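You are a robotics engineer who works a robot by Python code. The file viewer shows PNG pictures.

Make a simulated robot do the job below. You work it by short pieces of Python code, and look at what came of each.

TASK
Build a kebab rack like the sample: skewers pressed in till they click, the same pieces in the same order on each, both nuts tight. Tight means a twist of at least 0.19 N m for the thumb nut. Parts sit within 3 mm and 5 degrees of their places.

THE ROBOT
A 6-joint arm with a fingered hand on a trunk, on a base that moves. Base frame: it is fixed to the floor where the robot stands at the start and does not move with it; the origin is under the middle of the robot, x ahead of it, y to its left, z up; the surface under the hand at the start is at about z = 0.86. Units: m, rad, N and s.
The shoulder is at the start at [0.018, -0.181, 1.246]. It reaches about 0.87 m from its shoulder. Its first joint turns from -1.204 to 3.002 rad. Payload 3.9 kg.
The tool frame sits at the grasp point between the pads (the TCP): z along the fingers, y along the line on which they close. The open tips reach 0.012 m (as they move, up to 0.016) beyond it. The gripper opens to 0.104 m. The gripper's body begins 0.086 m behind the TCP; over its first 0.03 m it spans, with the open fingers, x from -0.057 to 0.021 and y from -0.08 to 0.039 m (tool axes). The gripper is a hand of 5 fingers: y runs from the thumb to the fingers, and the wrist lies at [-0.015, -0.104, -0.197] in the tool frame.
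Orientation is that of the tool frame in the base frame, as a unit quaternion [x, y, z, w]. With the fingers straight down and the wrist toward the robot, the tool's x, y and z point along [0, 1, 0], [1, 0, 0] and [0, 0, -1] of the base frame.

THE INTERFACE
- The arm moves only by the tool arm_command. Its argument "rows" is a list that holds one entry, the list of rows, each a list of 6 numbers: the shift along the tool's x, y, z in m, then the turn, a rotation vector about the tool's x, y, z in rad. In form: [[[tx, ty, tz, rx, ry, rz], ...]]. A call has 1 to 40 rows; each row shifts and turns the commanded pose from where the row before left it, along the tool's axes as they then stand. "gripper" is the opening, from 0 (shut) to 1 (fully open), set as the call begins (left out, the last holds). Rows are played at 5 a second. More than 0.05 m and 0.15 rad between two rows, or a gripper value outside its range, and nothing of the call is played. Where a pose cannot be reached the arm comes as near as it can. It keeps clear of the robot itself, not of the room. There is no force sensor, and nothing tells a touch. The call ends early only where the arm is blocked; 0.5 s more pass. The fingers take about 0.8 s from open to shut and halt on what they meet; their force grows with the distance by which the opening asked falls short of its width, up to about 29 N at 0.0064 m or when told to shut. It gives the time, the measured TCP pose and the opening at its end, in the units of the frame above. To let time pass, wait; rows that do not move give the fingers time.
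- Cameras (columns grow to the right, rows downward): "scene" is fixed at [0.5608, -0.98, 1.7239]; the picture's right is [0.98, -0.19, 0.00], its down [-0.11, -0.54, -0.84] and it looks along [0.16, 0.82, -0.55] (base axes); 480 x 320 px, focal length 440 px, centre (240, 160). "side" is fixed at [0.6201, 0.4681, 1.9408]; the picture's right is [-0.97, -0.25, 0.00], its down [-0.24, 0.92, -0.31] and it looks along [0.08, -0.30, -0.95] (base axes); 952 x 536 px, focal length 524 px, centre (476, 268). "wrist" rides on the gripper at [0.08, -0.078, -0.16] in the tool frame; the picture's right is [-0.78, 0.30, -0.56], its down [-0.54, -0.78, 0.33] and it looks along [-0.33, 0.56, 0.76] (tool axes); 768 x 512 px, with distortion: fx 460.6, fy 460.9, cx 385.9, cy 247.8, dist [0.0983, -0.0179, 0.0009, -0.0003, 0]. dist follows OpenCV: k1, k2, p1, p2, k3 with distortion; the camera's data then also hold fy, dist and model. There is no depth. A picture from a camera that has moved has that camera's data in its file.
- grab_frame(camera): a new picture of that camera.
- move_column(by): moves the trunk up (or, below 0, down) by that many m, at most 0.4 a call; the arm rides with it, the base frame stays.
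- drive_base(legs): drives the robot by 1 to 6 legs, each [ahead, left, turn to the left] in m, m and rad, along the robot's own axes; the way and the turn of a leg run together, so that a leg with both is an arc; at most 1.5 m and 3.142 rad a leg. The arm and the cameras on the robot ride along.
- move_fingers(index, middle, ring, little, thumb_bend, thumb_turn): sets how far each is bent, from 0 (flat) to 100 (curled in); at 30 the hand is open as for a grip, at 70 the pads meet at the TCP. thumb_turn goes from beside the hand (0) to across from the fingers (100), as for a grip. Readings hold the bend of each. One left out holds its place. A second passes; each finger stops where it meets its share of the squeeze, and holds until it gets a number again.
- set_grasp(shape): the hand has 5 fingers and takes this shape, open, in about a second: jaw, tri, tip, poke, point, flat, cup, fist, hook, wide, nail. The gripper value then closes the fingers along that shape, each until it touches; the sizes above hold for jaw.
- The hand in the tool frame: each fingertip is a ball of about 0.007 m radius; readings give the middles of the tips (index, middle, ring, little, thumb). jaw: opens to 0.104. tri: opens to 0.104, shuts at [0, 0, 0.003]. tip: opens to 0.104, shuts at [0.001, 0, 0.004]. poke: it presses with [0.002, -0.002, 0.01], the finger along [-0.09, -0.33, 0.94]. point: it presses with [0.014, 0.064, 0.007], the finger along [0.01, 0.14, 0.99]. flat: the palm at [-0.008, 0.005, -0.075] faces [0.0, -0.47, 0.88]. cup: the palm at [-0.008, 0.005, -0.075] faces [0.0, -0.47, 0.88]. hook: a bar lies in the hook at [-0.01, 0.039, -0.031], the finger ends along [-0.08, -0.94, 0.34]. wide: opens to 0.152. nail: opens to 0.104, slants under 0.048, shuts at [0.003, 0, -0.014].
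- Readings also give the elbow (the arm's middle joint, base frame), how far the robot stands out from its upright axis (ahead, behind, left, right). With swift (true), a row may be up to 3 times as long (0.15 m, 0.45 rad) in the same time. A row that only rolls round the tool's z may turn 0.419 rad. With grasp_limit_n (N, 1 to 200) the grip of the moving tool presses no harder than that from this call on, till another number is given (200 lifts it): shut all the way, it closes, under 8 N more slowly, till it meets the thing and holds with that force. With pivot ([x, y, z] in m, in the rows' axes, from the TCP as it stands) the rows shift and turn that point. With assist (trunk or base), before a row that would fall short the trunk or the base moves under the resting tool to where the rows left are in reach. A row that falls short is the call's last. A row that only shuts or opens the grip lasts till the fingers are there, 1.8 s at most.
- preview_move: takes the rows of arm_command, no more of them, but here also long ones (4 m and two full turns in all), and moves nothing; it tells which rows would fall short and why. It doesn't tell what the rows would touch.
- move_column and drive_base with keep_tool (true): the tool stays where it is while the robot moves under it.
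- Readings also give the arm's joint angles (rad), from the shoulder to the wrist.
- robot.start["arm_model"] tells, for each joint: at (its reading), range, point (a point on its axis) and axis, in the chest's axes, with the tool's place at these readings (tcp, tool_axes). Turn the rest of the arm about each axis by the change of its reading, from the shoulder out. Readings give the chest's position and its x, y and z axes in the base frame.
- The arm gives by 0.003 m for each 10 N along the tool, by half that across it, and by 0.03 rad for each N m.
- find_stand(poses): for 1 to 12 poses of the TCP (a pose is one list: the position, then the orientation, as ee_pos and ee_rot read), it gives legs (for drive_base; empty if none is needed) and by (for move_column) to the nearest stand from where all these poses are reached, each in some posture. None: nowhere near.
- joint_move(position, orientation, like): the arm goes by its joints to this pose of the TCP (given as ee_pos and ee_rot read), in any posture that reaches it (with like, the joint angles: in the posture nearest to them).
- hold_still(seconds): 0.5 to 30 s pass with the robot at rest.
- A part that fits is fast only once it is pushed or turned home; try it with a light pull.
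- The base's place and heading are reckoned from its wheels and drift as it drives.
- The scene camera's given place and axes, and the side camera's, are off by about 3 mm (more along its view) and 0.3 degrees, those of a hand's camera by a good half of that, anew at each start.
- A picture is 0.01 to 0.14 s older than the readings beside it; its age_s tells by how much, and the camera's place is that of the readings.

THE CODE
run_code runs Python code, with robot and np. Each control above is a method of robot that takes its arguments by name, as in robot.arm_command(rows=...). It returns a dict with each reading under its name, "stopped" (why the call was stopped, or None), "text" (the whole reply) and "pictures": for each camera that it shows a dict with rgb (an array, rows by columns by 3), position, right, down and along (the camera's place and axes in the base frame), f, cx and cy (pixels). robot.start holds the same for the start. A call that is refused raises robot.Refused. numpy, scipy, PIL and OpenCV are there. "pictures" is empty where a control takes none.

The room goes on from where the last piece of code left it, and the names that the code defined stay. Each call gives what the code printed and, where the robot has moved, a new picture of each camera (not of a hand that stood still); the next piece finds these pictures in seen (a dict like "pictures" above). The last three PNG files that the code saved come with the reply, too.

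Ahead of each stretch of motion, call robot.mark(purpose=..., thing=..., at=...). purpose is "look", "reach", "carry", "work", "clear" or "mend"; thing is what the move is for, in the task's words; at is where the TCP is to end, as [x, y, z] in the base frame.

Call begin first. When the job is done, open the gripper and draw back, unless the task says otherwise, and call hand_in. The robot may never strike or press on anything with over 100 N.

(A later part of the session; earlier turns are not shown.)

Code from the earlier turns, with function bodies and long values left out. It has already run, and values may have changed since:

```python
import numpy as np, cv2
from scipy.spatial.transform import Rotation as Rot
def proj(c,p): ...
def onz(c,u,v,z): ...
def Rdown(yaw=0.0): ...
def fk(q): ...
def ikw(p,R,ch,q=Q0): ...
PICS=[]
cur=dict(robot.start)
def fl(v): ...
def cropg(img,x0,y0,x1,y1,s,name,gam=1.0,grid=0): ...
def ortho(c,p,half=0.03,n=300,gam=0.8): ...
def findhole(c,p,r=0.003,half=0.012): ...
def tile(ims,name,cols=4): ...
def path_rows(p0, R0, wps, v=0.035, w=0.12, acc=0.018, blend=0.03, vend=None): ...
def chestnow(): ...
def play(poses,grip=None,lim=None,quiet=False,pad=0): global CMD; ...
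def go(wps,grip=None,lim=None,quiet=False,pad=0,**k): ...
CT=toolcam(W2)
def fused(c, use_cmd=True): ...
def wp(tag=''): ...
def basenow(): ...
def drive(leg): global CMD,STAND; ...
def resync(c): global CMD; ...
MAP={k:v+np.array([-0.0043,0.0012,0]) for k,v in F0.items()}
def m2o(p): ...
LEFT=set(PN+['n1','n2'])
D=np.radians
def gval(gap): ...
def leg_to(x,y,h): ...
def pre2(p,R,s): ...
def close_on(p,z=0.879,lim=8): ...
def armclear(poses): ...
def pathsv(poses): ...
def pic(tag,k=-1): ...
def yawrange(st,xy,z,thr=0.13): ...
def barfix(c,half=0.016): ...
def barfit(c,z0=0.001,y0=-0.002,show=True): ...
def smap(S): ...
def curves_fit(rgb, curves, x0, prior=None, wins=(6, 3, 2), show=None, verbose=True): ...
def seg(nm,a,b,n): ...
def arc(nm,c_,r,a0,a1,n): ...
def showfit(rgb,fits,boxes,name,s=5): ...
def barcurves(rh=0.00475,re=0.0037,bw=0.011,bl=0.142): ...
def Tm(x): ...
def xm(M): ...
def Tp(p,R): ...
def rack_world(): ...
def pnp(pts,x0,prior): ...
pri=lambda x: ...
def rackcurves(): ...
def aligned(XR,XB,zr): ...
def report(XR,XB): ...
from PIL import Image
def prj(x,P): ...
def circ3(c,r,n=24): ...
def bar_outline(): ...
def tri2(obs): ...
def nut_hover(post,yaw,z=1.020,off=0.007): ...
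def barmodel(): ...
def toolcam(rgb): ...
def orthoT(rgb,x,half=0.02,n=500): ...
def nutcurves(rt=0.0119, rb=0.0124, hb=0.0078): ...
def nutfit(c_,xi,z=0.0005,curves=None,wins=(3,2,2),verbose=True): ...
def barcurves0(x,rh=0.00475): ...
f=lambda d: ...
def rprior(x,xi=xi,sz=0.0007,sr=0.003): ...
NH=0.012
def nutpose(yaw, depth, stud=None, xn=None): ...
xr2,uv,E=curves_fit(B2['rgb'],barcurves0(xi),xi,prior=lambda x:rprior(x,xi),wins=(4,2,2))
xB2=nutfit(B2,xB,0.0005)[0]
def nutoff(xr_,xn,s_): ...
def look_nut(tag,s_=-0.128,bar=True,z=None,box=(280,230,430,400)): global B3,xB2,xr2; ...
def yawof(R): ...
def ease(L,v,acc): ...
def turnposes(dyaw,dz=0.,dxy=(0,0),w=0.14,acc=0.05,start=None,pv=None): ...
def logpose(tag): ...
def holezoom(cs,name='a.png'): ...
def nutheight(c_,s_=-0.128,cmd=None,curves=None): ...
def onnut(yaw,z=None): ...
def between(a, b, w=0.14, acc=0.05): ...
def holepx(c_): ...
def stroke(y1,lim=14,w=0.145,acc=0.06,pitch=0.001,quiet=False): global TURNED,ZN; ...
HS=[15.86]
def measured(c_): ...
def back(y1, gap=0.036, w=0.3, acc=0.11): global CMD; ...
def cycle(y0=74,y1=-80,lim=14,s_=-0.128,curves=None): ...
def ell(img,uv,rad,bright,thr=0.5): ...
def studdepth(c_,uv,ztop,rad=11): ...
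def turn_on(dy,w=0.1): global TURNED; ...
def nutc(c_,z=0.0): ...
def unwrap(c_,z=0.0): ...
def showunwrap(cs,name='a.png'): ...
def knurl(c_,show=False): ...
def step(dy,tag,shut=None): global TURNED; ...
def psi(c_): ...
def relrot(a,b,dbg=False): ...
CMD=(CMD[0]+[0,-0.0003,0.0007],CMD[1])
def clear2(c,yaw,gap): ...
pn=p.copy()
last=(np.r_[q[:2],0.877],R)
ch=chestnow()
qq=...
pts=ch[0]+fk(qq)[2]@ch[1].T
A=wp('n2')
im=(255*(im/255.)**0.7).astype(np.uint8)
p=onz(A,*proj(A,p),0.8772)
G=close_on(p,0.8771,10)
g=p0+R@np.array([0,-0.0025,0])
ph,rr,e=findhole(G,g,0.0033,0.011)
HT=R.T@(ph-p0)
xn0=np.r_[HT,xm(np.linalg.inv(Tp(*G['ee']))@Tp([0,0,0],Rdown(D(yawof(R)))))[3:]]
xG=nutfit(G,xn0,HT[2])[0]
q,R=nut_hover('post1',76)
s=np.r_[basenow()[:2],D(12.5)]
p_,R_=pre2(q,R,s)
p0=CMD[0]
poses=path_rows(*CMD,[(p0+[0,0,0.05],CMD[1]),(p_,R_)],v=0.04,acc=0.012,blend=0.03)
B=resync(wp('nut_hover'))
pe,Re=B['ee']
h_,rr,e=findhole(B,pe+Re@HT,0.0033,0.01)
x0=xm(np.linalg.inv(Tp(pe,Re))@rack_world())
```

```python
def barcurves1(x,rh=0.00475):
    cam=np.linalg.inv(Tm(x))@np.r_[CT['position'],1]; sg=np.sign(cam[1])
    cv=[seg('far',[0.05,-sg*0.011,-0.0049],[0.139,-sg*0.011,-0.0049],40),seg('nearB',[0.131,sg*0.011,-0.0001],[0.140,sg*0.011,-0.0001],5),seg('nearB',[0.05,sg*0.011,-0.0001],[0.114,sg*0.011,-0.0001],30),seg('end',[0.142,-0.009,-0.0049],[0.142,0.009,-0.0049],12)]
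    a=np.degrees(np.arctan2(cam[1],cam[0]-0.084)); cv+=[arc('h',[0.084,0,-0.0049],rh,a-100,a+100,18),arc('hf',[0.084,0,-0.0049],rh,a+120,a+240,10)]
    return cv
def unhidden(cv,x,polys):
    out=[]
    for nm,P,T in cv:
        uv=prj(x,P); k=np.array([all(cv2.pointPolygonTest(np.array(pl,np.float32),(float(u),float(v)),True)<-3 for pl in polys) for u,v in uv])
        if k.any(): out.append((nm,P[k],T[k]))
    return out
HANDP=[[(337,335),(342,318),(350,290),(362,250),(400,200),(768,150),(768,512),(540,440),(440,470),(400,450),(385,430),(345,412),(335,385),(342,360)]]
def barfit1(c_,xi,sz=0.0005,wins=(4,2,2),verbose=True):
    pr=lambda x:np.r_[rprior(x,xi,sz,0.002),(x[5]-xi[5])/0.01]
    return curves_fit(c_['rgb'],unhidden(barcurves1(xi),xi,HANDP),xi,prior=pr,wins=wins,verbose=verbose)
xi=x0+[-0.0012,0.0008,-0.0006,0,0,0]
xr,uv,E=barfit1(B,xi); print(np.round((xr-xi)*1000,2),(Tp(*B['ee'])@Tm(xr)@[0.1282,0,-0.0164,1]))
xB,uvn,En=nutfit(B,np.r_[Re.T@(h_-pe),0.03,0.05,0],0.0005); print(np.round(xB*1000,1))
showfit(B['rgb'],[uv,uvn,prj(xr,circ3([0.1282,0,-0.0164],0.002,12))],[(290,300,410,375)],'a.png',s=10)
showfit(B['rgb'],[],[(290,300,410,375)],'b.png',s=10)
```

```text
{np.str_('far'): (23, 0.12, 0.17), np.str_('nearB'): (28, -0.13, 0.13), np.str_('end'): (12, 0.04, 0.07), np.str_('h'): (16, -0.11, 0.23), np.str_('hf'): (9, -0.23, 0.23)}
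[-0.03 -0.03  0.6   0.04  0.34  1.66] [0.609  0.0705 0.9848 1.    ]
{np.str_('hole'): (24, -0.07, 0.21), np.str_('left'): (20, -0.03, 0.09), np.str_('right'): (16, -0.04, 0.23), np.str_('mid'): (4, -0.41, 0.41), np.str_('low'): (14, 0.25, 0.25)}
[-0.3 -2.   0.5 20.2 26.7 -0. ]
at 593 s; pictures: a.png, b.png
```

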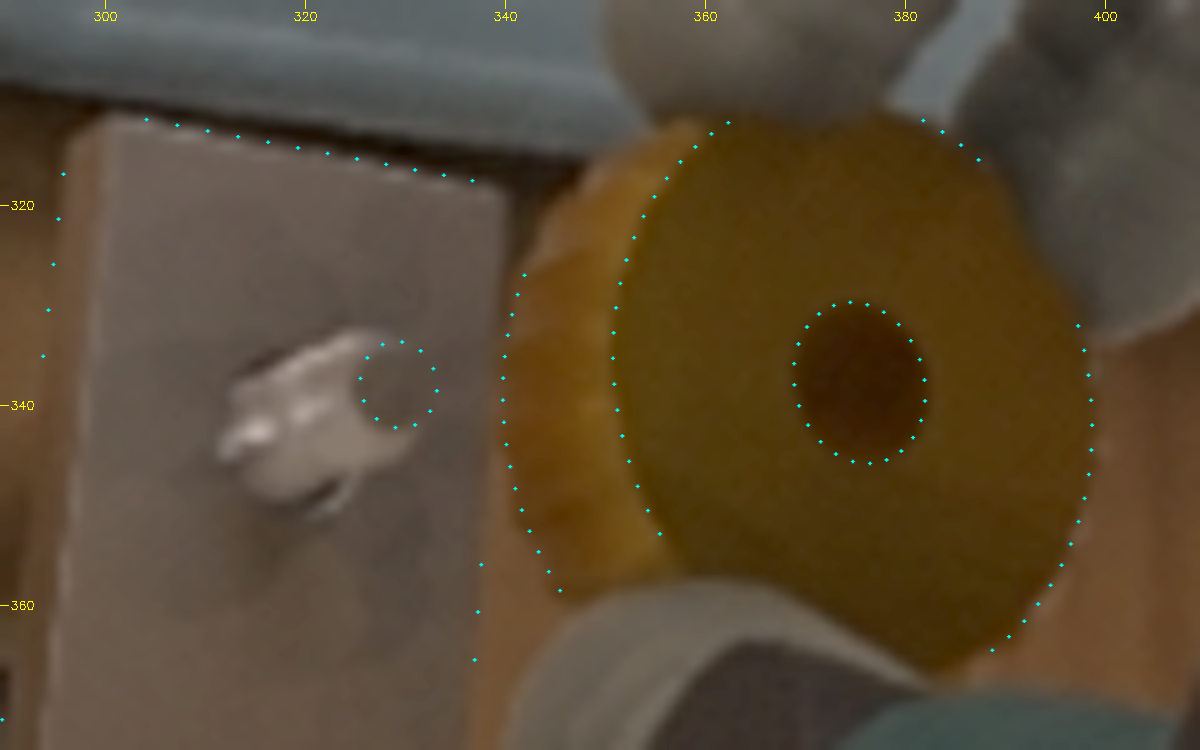

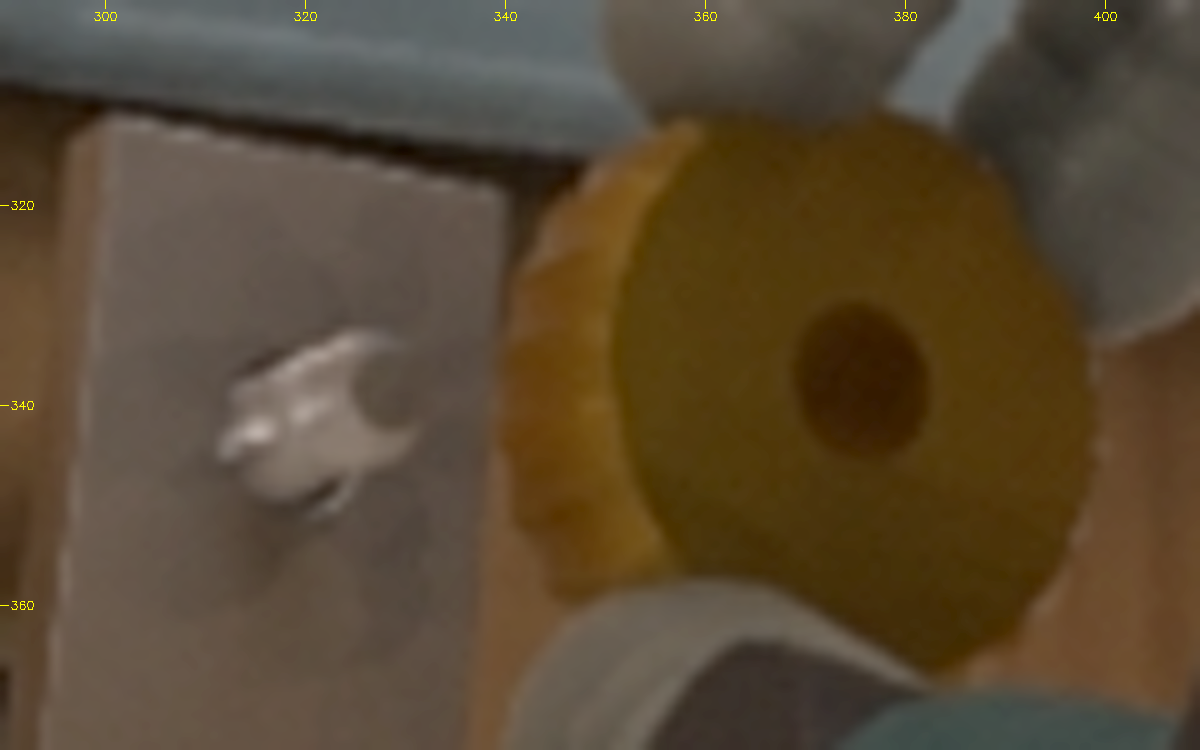

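```python
XN=np.r_[xB[:3],0.007,0.003,0]
WR=Tp(*CMD)@Tm(xr); Sx=onz(CT,328.9,337.9,(Tm(xr)@[0.1282,0,-0.0164,1])[2]); STUD=CMD[0]+CMD[1]@Sx
SR=(np.linalg.inv(WR)@np.r_[STUD,1])[:3]; print(STUD,SR)
tgt=nutpose(76,-0.0025); print(tgt[0]-CMD[0])
poses=path_rows(*CMD,[(tgt[0]+[0,0,0.007],tgt[1]),tgt],v=0.010,w=0.05,acc=0.004,blend=0.006)
print(pathsv(poses+[nutpose(y,0.008) for y in range(76,-84,-8)]),armclear(poses+[nutpose(y,0.01) for y in range(76,-76,-8)]))
play(poses); B2=wp('nut_near')
def look1(c_):
    global xr2,xB2
    xi=xm(np.linalg.inv(Tp(*CMD))@WR); xr2,uv,E=barfit1(c_,xi,0.0004,verbose=False); print('rack shift',np.round((xr2-xi)*1000,2))
    xB2,uvn,E=nutfit(c_,xB2,XN[2],verbose=False); print('nut',np.round(xB2*1000,1))
    M=np.linalg.inv(Tm(xr2))@Tm(np.r_[xB2[:3],XN[3:]]); b=M@[0,0,NH,1]; e=(Tp(*CMD)@Tm(xr2))[:3,:3]@np.r_[b[:2]-SR[:2],0]
    print('off (world xy)',np.round(e[:2]*1000,2),'depth',round((b[2]+0.0164)*1000,2))
    showfit(c_['rgb'],[uv,uvn],[(280,290,430,480)],'a.png',s=5); return e
xB2=xB.copy(); e=look1(B2)
```

```text
[0.6088 0.0705 0.9848] [ 0.1282 -0.0003 -0.0164]
[-0.0052  0.0049 -0.0188]
[0.17, 0.18, 0.19, 0.2, 0.22, 0.28, 0.33, 0.36, 0.38, 0.39, 0.4, 0.39, 0.39, 0.39, 0.39, 0.39, 0.34, 0.31, 0.28, 0.26, 0.25, 0.23, 0.17, 0.11] 0.19056357142713112
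t=594.1 n=4 pos [0.6093 0.0734 1.0007] err mm [0.4 0.9 0.9] rot mrad [-2.  4.  4.] w 0.0157 marg 0.17
rack shift [-0.29 -0.17  1.21  0.01  0.09  2.7 ]
nut [-0.4 -2.   0.5 15.5 32.3 -0. ]
off (world xy) [-0.57  0.23] depth -3.7
at 594 s; pictures: scene, wrist, side, a.png
```

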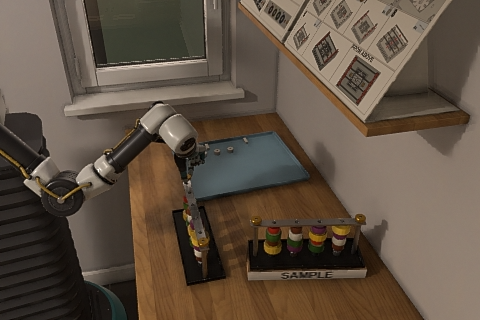

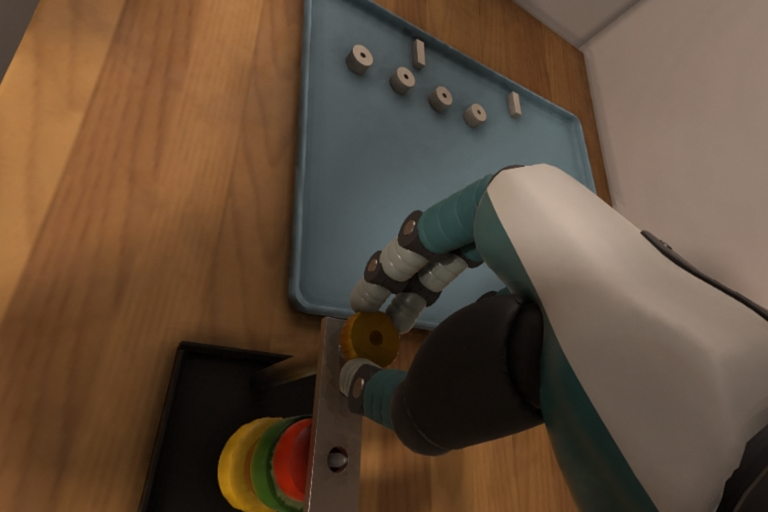

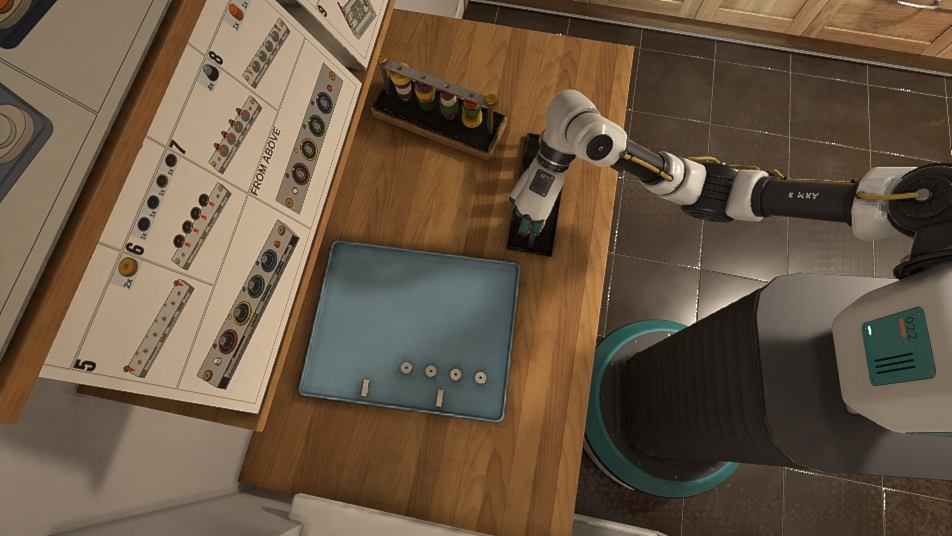

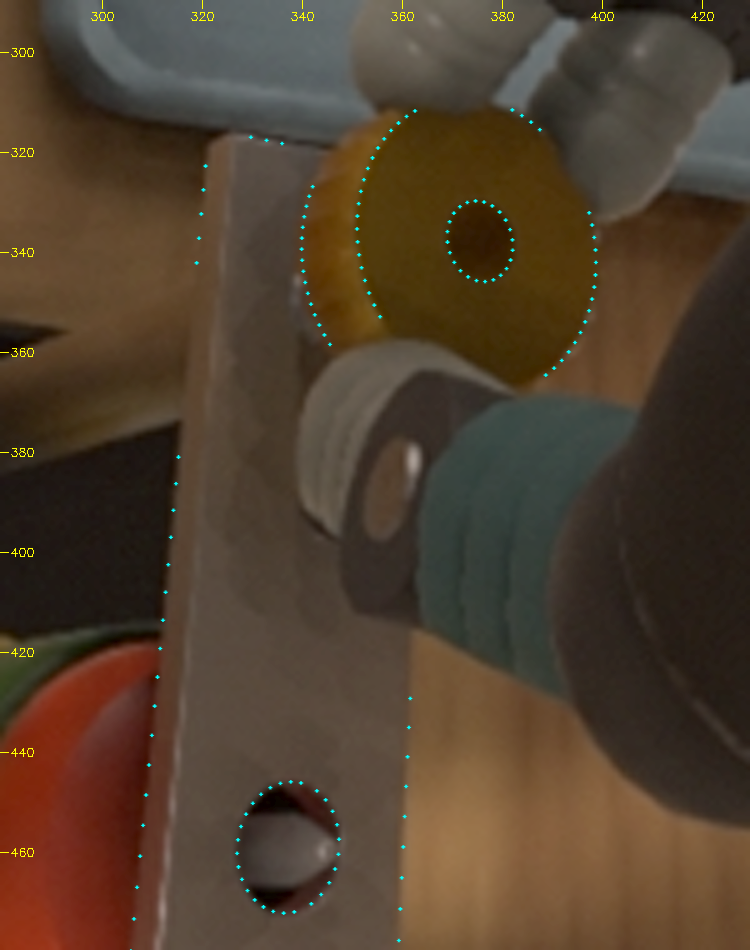

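```python
STUD=STUD-0.7*e*[1,1,0]-[0,0,0.0004]
go([nutpose(76,-0.001),nutpose(76,0.0032)],v=0.002,w=0.02,acc=0.001,blend=0.001)
B3=wp('nut_on'); e=look1(B3); print(cur['fingertips'])
```

```text
t=595.4 n=5 pos [0.6093 0.0715 0.9927] err mm [-0.  -0.9 -1. ] rot mrad [-2.  4.  4.] w 0.0157 marg 0.2
rack shift [-1.27  0.47  1.39 -0.03 -0.23  0.48]
nut [ -0.6  -2.1   0.5  13.5 102.6  -0. ]
off (world xy) [-0.74 -0.5 ] depth 2.19
[[0.0088, 0.0139, 0.0045], [-0.0083, 0.0166, 0.0039], [-0.025, -0.0036, -0.0655], [-0.0367, -0.0046, -0.0699], [-0.0006, -0.0175, 0.003]]
at 595 s; pictures: scene, wrist, side, a.png
```

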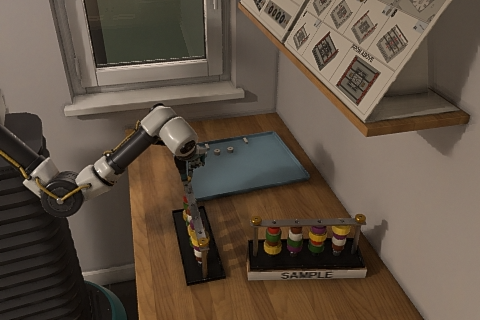

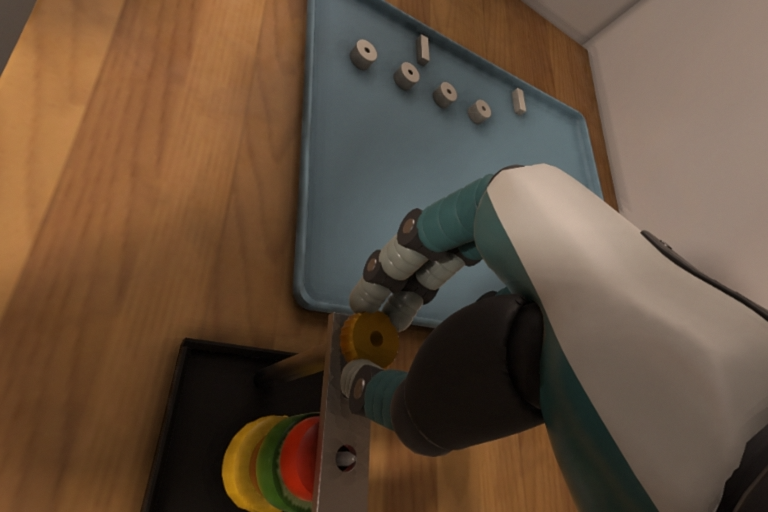

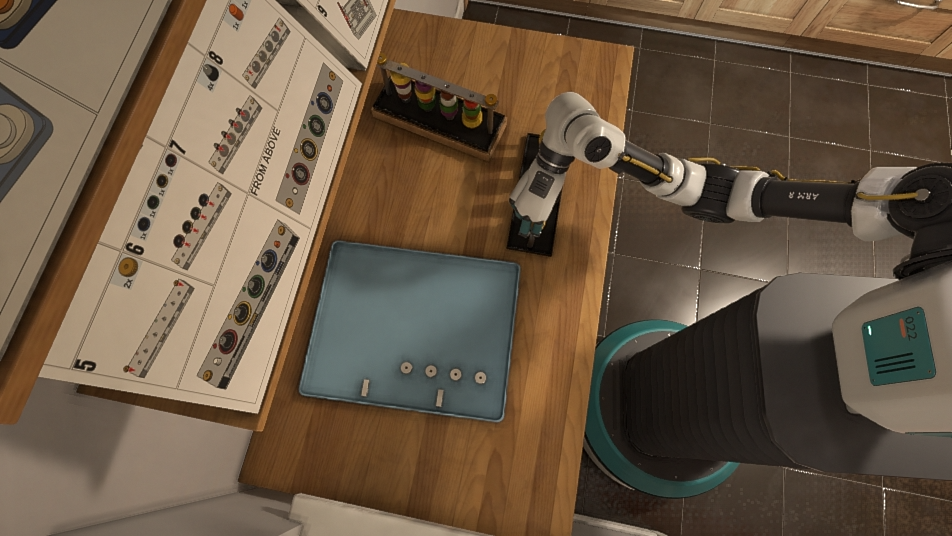

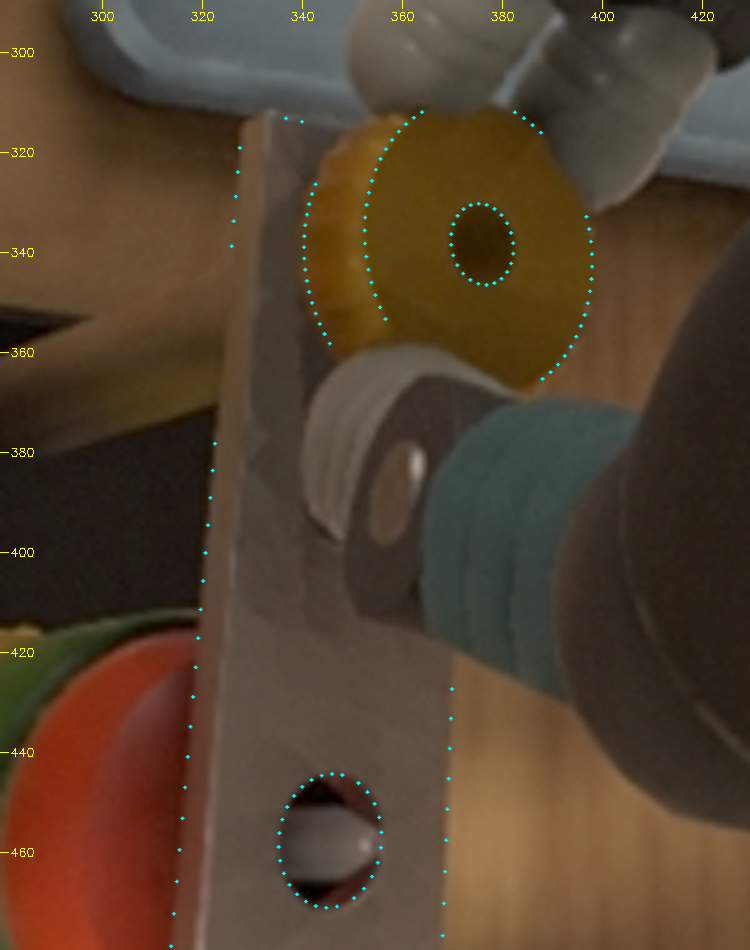

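```python
p=CMD[0]+[-0.0009,-0.0002,0]; robot.mark(purpose='work',thing='thumb nut',at=fl(np.r_[p[:2],0.9903]))
go([(p-[0,0,0.0005],CMD[1]),(np.r_[p[:2],0.9903],CMD[1])],v=0.0015,acc=0.001,blend=0.0005)
B3=logpose('nut_on2'); e=look1(B3); holezoom([pic('nut_near'),pic('nut_on'),B3],'b.png')
```

```text
t=596.3 n=4 pos [0.6087 0.0714 0.9914] err mm [ 0.3 -0.8  1.1] rot mrad [-2.  4.  4.] w 0.0153 marg 0.21
nut_on2 yaw 76.0 z 0.9917 err [ 0.4 -0.5  1.4] tips [0.0088, 0.0139, 0.0045] [-0.0084, 0.0157, 0.0037] [-0.0006, -0.0175, 0.003]
rack shift [-0.97  0.03  2.65 -0.21 -0.23  1.03]
nut [-0.3 -2.6  0.5  6.1 29.   0. ]
off (world xy) [-1.78 -0.75] depth 4.4
at 596 s; pictures: scene, wrist, side, a.png, b.png
```

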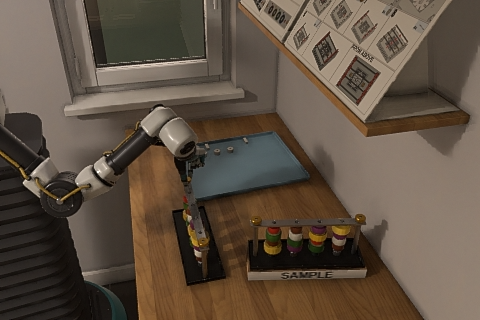

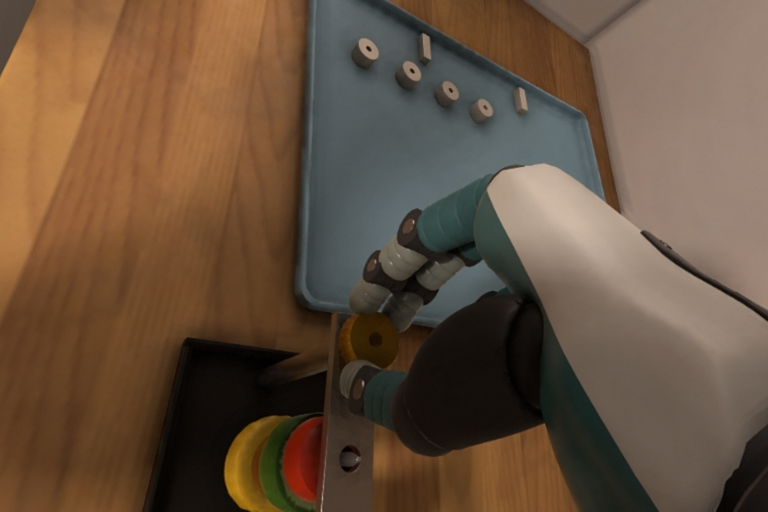

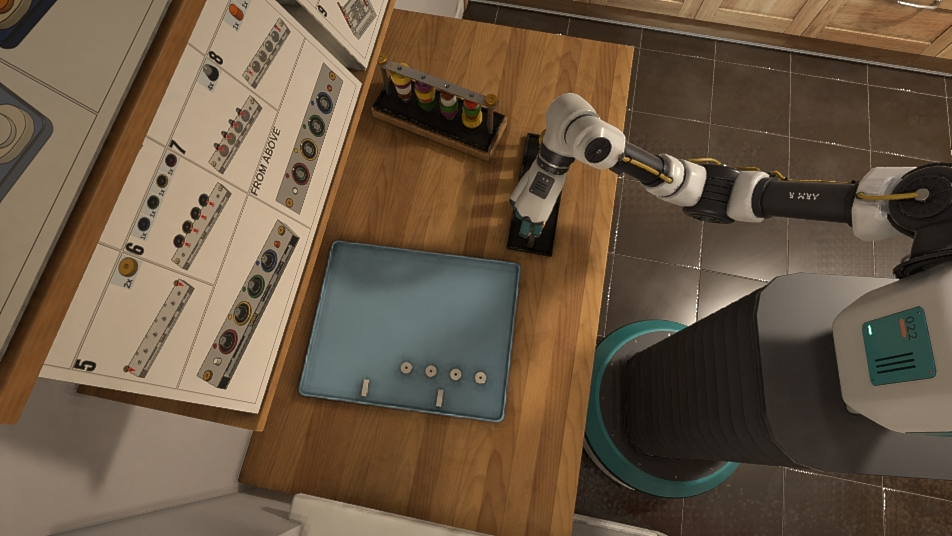

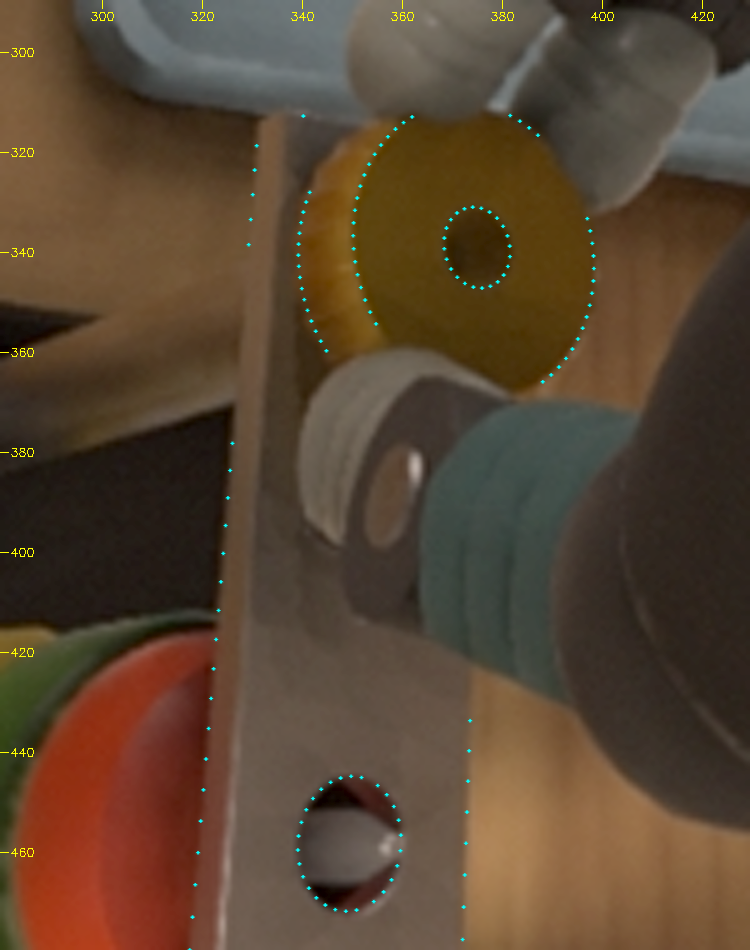

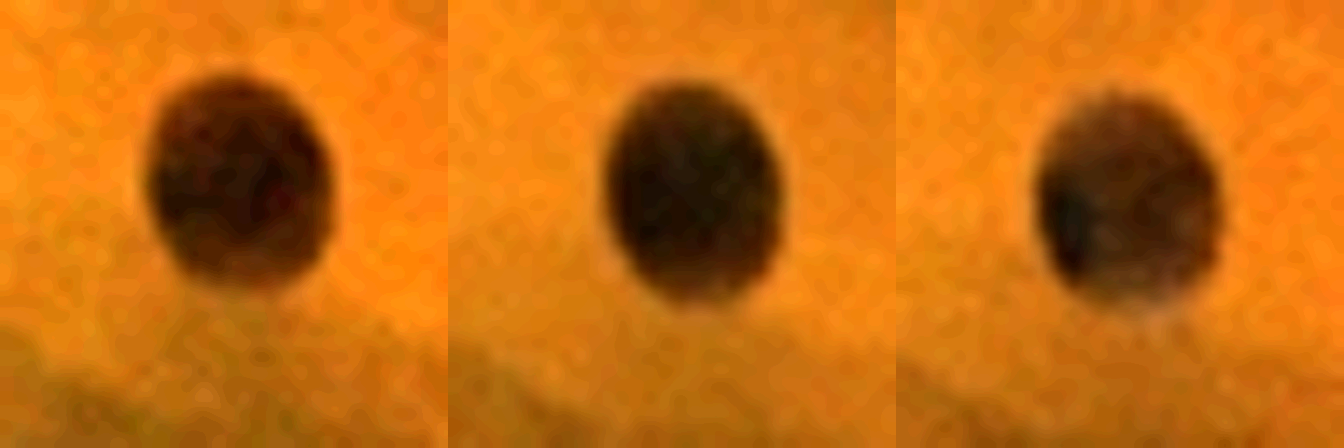

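```python
SA=np.array([0.6088,0.0716]); ZN=0.9903; ZMIN=0.9858; TURNED=0.; DRIFT=[np.zeros(3),np.zeros(3)]
print(onnut(76)[0]-CMD[0],pathsv([onnut(y) for y in range(76,-76,-4)]))
# blend the small tilt out while turning
ps=between(CMD,onnut(-62,0.9900),0.145,0.06); robot.mark(purpose='work',thing='thumb nut',at=fl(ps[-1][0])); play(ps,grip=0,lim=12); TURNED=138.
c1=logpose('end1'); print(holepx(c1),cur["joints allow a turn about the tool's z of"])
holezoom([B3,c1],'b.png')
```

```text
[0.0004 0.0002 0.    ] [0.21, 0.24, 0.27, 0.29, 0.32, 0.34, 0.35, 0.36, 0.37, 0.38, 0.38, 0.39, 0.39, 0.39, 0.39, 0.39, 0.39, 0.38, 0.38, 0.38, 0.39, 0.39, 0.38, 0.36, 0.34, 0.32, 0.31, 0.29, 0.28, 0.27, 0.26, 0.25, 0.25, 0.24, 0.23, 0.2, 0.17, 0.14]
t=600.4 n=19 pos [0.6089 0.0728 0.9907] err mm [-0.4  1.7  0.7] rot mrad [ 5. -5.  2.] w 0.0156 marg 0.21
end1 yaw -61.9 z 0.991 err [0.4 1.1 1. ] tips [0.0086, 0.0145, 0.0031] [-0.0091, 0.0151, 0.0038] [-0.0006, -0.0175, 0.003]
(array([-0.33, -2.99]), np.float64(3.27)) [0.349, -2.793]
at 600 s; pictures: scene, wrist, side, b.png
```

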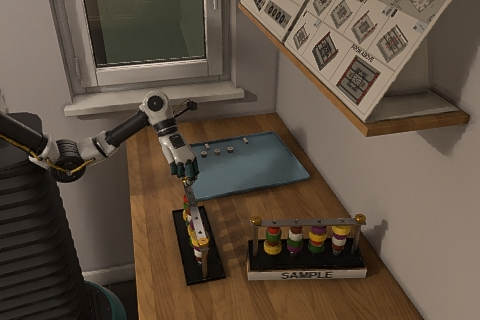

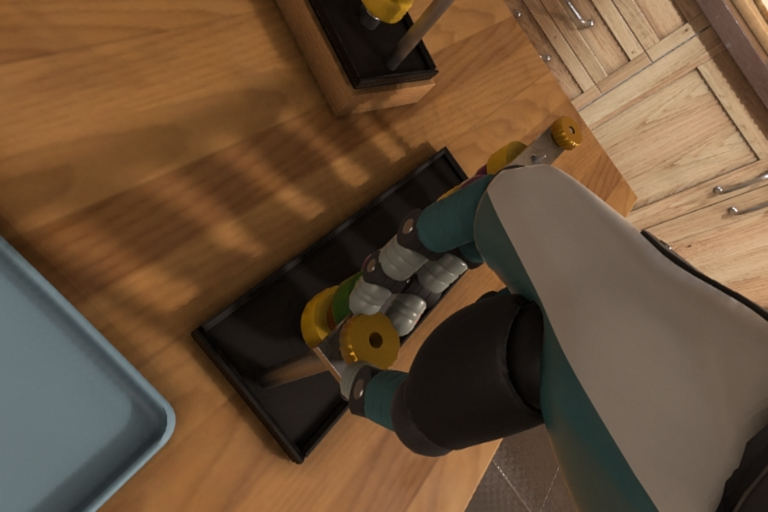

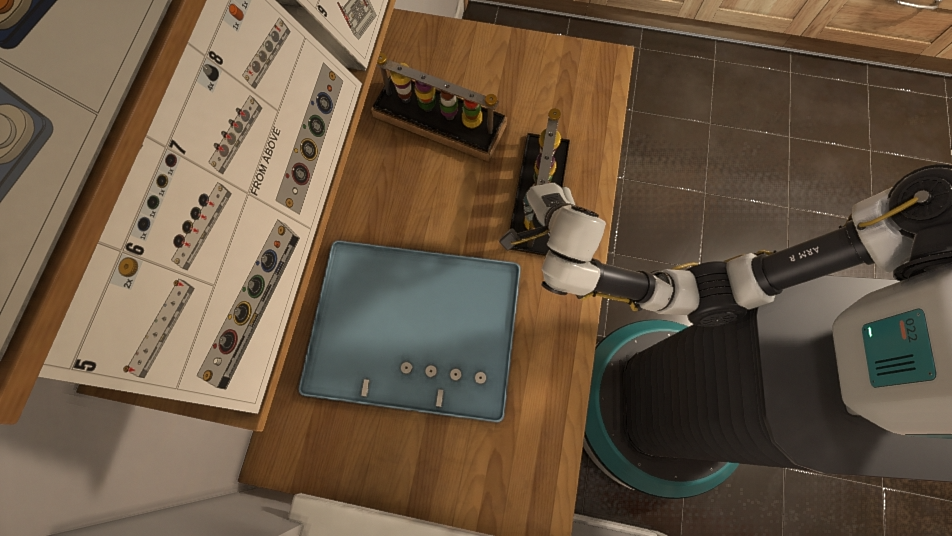

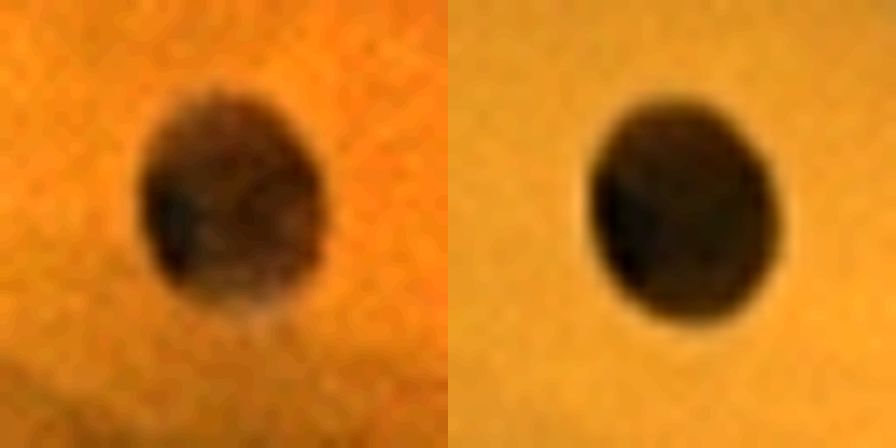

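```python
HANDO=[[(334,335),(340,315),(355,280),(362,250),(400,200),(768,150),(768,512),(540,440),(440,482),(400,470),(385,455),(338,440),(328,400),(336,378),(340,360)]]
cv1=lambda xi:unhidden(barcurves1(xi),xi,HANDO)
def start_look():
    c2=wp('start'); h=nutheight(c2,0.1282,curves=cv1); m=measured(c2); e=m[0]-CMD[0]; er=Rot.from_matrix(m[1]@CMD[1].T).as_rotvec(); HS.append(h[0])
    print('  start',np.round(nutc(c2)[:2]*1000,1),'height',h,'turned',round(TURNED),'ZN',round(ZN,4),'err',np.round(e*1000,1),np.round(er*1000),'t',cur['time_s']); return c2,e,er
def settle(e,er):
    global CMD
    if abs(e[2])>1.9e-3 or np.linalg.norm(e[:2])>2.2e-3:
        y_=yawof(CMD[1]); CMD=(CMD[0]+0.65*e,CMD[1]); robot.mark(purpose='work',thing='thumb nut',at=fl(onnut(y_)[0])); go([onnut(y_)],grip=gval(0.031),v=0.003,acc=0.002,quiet=True); print('  re-seated')
    else: DRIFT[0]=0.5*e; DRIFT[1]=0.4*er*[1,1,0]
def cycle1(y0=77,y1=-66,lim=14):
    stroke(y1,lim,quiet=True); c1=wp('end'); f=cur['fingertips']; m=measured(c1); print('end',np.round(nutc(c1)[:2]*1000,1),'x of tips',f[0][0],f[1][0],f[4][0],'err',np.round((m[0]-CMD[0])*1000,1),np.round(Rot.from_matrix(m[1]@CMD[1].T).as_rotvec()*1000))
    back(y0); return start_look()
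HS=[]; print('before',nutheight(B3,0.1282,curves=cv1))
ZN=0.9900; DRIFT[0]=np.array([0,0.0003,0]); back(77); c2,e,er=start_look()
for i in range(3):
    settle(e,er); c2,e,er=cycle1()
    if HS[-2]-HS[-1]<0.05: print('no progress'); break
holezoom([c2],'b.png')
```

```text
before (np.float64(15.69), -0.09)
  start [ 0.  -3.1] height (np.float64(15.42), -0.23) turned 138 ZN 0.99 err [0.7 1.2 1.4] [ 2. -2.  5.] t 604.1
end [ 0.  -3.2] x of tips 0.0089 -0.0086 -0.0005 err [0.2 0.7 1.7] [ 0. -1.  1.]
  start [ 0.2 -2.7] height (np.float64(14.8), -0.06) turned 281 ZN 0.9896 err [ 0.7 -0.7  1.7] [ 2. -4.  4.] t 613.0
end [-0.  -2.9] x of tips 0.0081 -0.0102 -0.0002 err [0.7 0.9 2. ] [-2. -7.  0.]
  start [-1.7 -2.7] height (np.float64(14.58), -0.16) turned 424 ZN 0.9892 err [-1.2  0.9  1.3] [ 3. -3.  0.] t 621.4
end [-0.5 -3. ] x of tips 0.0105 -0.0081 0.0008 err [0.7 0.5 0.4] [-6. -8.  3.]
  start [-1.1 -2.2] height (np.float64(13.94), -0.06) turned 567 ZN 0.9888 err [-0.3  0.1 -0.1] [-1. -2.  1.] t 630.0
at 630 s; pictures: scene, wrist, side, b.png
```

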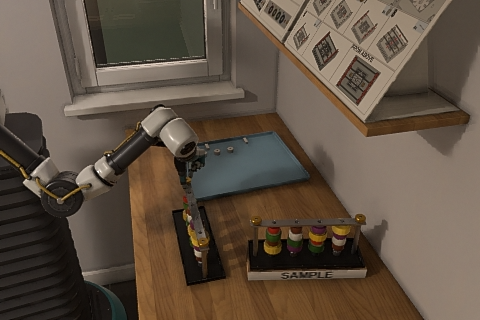

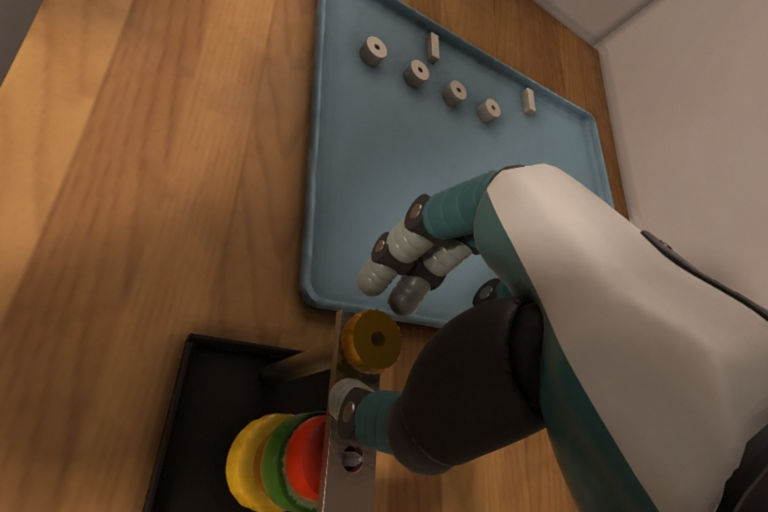

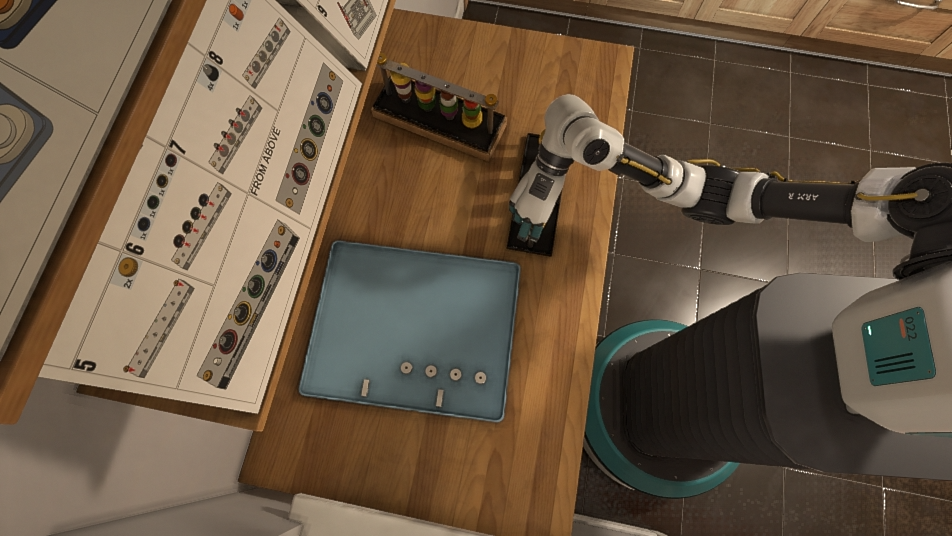

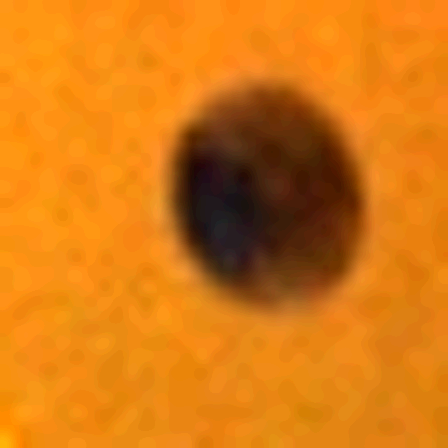

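```python
for i in range(4):
    settle(e,er); c2,e,er=cycle1()
    if HS[-3]-HS[-1]<0.25: print('little progress'); break
ends=[fused(c_) for t_,c_ in PICS if t_=='end']
print([studdepth(c_,(376,339),0.987) for c_ in ends[-2:]+[c2]])
holezoom([ends[-1],c2],'b.png')
```

```text
end [-0.2 -2.6] x of tips 0.0086 -0.0109 0.001 err [0.8 1.2 0.6] [-5. -2. -3.]
  start [-0.6 -2.2] height (np.float64(13.77), -0.17) turned 710 ZN 0.9884 err [-0.5  0.4  0.5] [-4.  2.  6.] t 638.5
end [-0.3 -3. ] x of tips 0.0089 -0.0091 0.0007 err [1.1 1.7 1.5] [-3.  2. -2.]
  start [-0.4 -2.1] height (np.float64(13.49), -0.2) turned 853 ZN 0.988 err [-0.4 -0.6  0.7] [-0. -3.  2.] t 647.1
end [ 0.3 -3.5] x of tips 0.0099 -0.0095 0.0008 err [0.6 0.2 1.3] [-2. -5. -4.]
  start [-0.4 -2.4] height (np.float64(12.87), -0.1) turned 996 ZN 0.9876 err [ 0.3 -0.5  1.9] [3. 1. 5.] t 656.0
  re-seated
end [-0.9 -2. ] x of tips 0.008 -0.0091 0.0007 err [ 1.1  1.9 -0.1] [-6.  2. -1.]
  start [-2.4 -2.4] height (np.float64(9.05), -1.94) turned 1139 ZN 0.9872 err [-1.1  0.5 -0.8] [1. 3. 4.] t 665.2
[(2.25, -0.23, (14.0, 16.5), (7.6, 8.8)), (1.72, -0.04, (13.7, 16.2), (7.6, 9.4)), (1.6, -0.06, (14.2, 16.7), (7.7, 9.4))]
at 665 s; pictures: scene, wrist, side, b.png
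```

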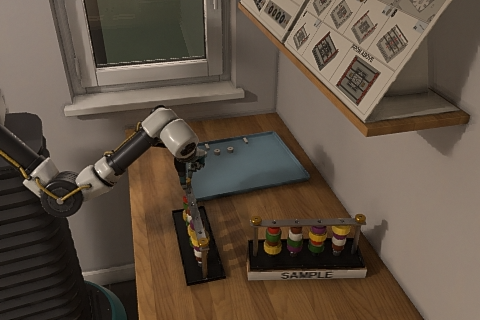

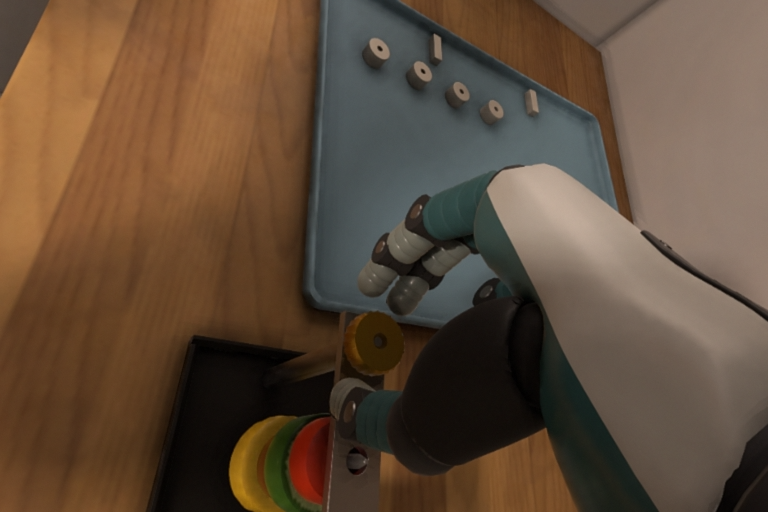

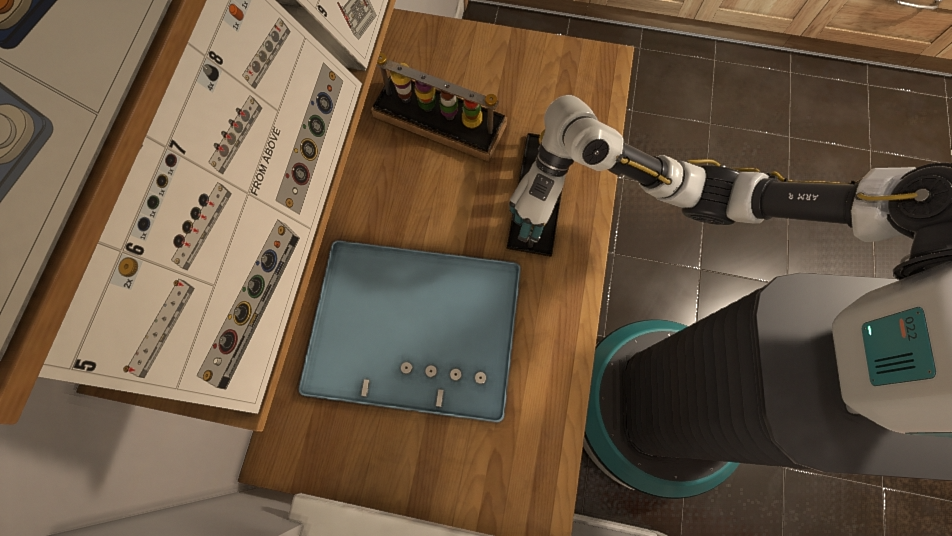

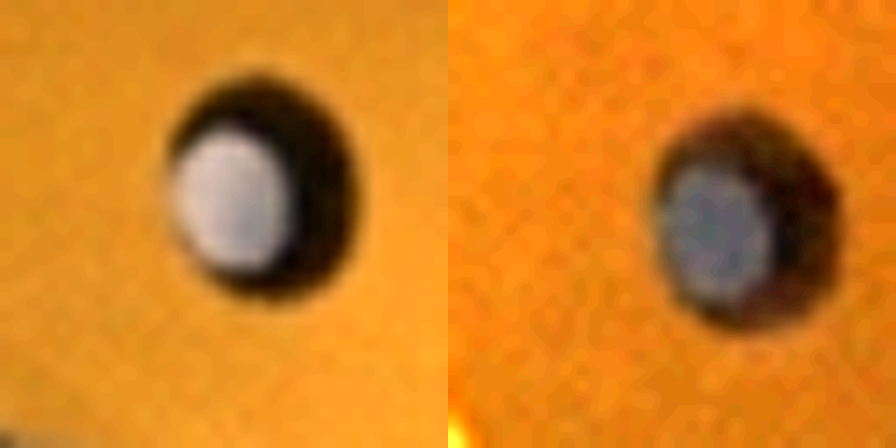

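```python
SA=SA+[0.0007,0.0006]; ZMIN=0.9857
def start_look():
    c2=wp('start'); m=measured(c2); e=m[0]-CMD[0]; er=Rot.from_matrix(m[1]@CMD[1].T).as_rotvec(); d=studdepth(c2,(376,339),0.987)[0]; HS.append(d)
    print('  start',np.round(nutc(c2)[:2]*1000,1),'stud depth',d,'psi',psi(c2),'turned',round(TURNED),'ZN',round(ZN,4),'err',np.round(e*1000,1),np.round(er*1000),'t',cur['time_s']); return c2,e,er
ZN-=0.0003
for i in range(2):
    settle(e,er); c2,e,er=cycle1(); print('   end depth',studdepth(pic('end'),(376,339),0.987)[0])
tile([cropg(c_['rgb'],320,270,430,400,5,None,0.7,20) for c_ in(pic('end'),c2)],'b.png',3)
```

```text
end [-1.3 -2.7] x of tips 0.0082 -0.0082 0.0002 err [1.  0.5 0.6] [-3. -5. -3.]
  start [-0.4 -4. ] stud depth 1.29 psi 13.1 turned 1282 ZN 0.9865 err [0.3 0.7 0.8] [-0. -3. -2.] t 673.8
   end depth 1.27
end [-0.4 -3.8] x of tips 0.0102 -0.0081 0.0009 err [ 0.4 -0.8  1.5] [-5. -4. -4.]
  start [-0.9 -3.2] stud depth 0.94 psi 11.8 turned 1425 ZN 0.9861 err [-0.8  0.   1.6] [-0.  4.  5.] t 682.3
   end depth 0.91
at 682 s; pictures: scene, wrist, side, b.png
```

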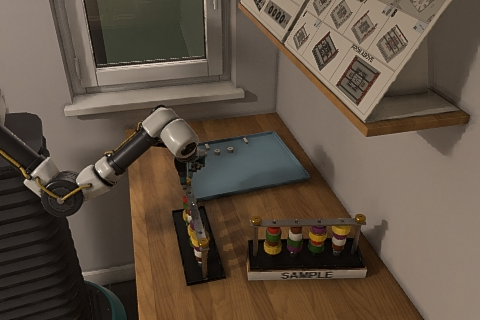

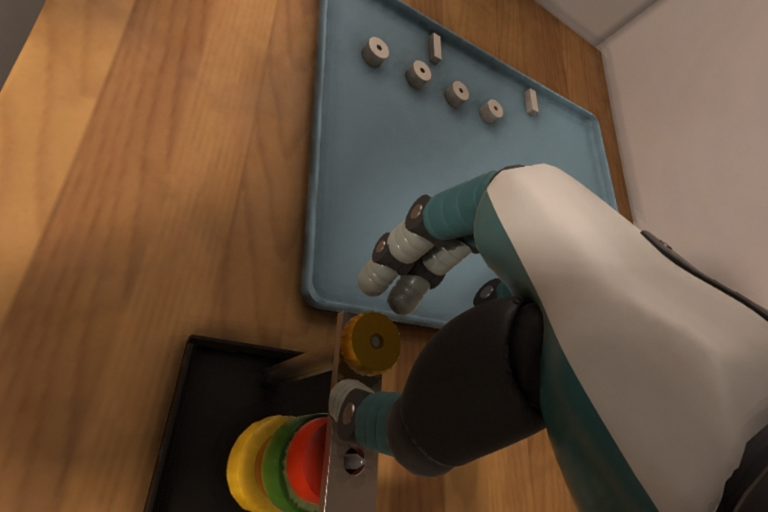

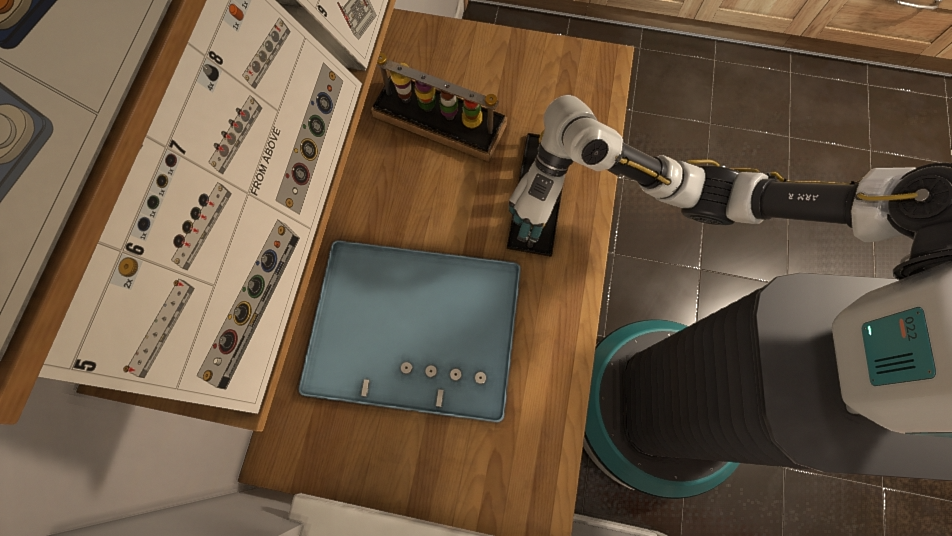

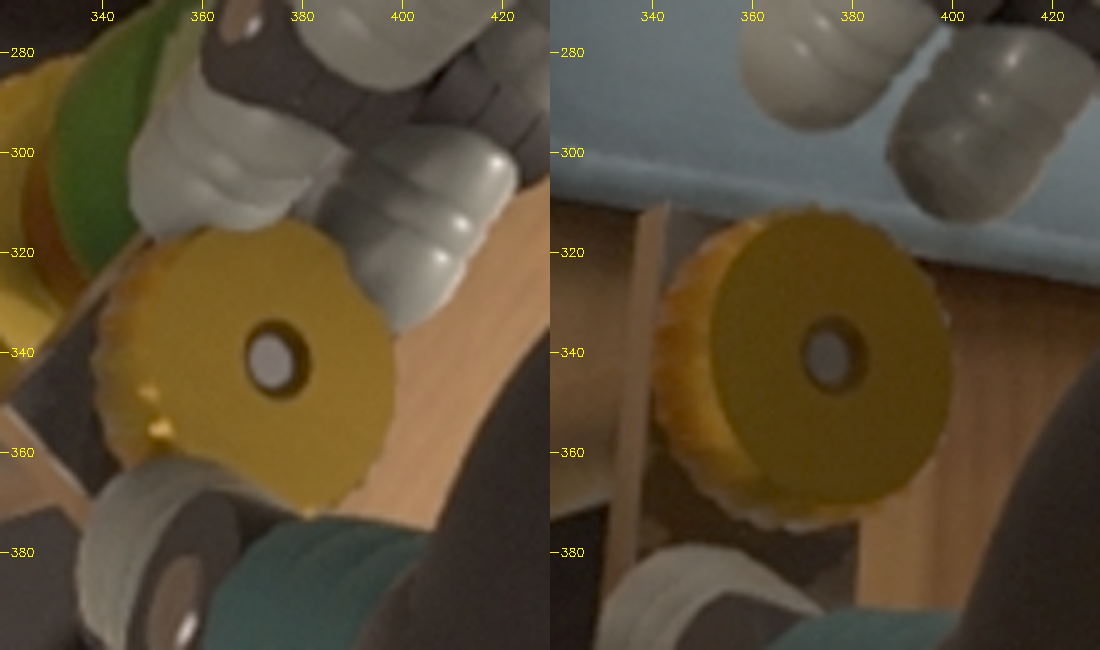

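```python
ZN=ZMIN=0.9858; CMD=(CMD[0]+0.75*e,CMD[1]); DRIFT=[np.zeros(3),np.zeros(3)]
robot.mark(purpose='work',thing='thumb nut',at=fl(onnut(77)[0])); go([onnut(77)],grip=gval(0.031),v=0.003,acc=0.002,quiet=True)
X0=logpose('x0'); print(nutc(X0))
stroke(-66,22,w=0.13); X1=logpose('x1'); print('psi',psi(X1),studdepth(X1,(376,339),0.987)[0],np.round(Rot.from_matrix(X1['ee'][1]@CMD[1].T).as_rotvec()*1000,1),nutc(X1))
tile([cropg(c_['rgb'],320,270,430,400,5,None,0.7,20) for c_ in(X0,X1)],'b.png',3)
```

```text
x0 yaw 76.9 z 0.9851 err [-0.7 -0.9 -0.7] tips [0.0092, 0.0222, 0.0028] [-0.0085, 0.0207, 0.0038] [-0.0004, -0.0202, 0.0023]
[-0.0015 -0.0021  0.    ]
t=688.2 n=22 pos [0.6101 0.0721 0.9855] err mm [ 0.1  0.5 -0.3] rot mrad [-0.  2.  2.] w 0.0163 marg 0.19
x1 yaw -66.0 z 0.9858 err [ 1.3 -0.3  0. ] tips [0.0094, 0.0121, 0.0028] [-0.0104, 0.0141, 0.0024] [-0.0029, -0.0169, 0.0016]
psi 12.9 0.65 [-1.7  2.1  0.2] [-0.0017 -0.0021  0.    ]
at 688 s; pictures: scene, wrist, side, b.png
```

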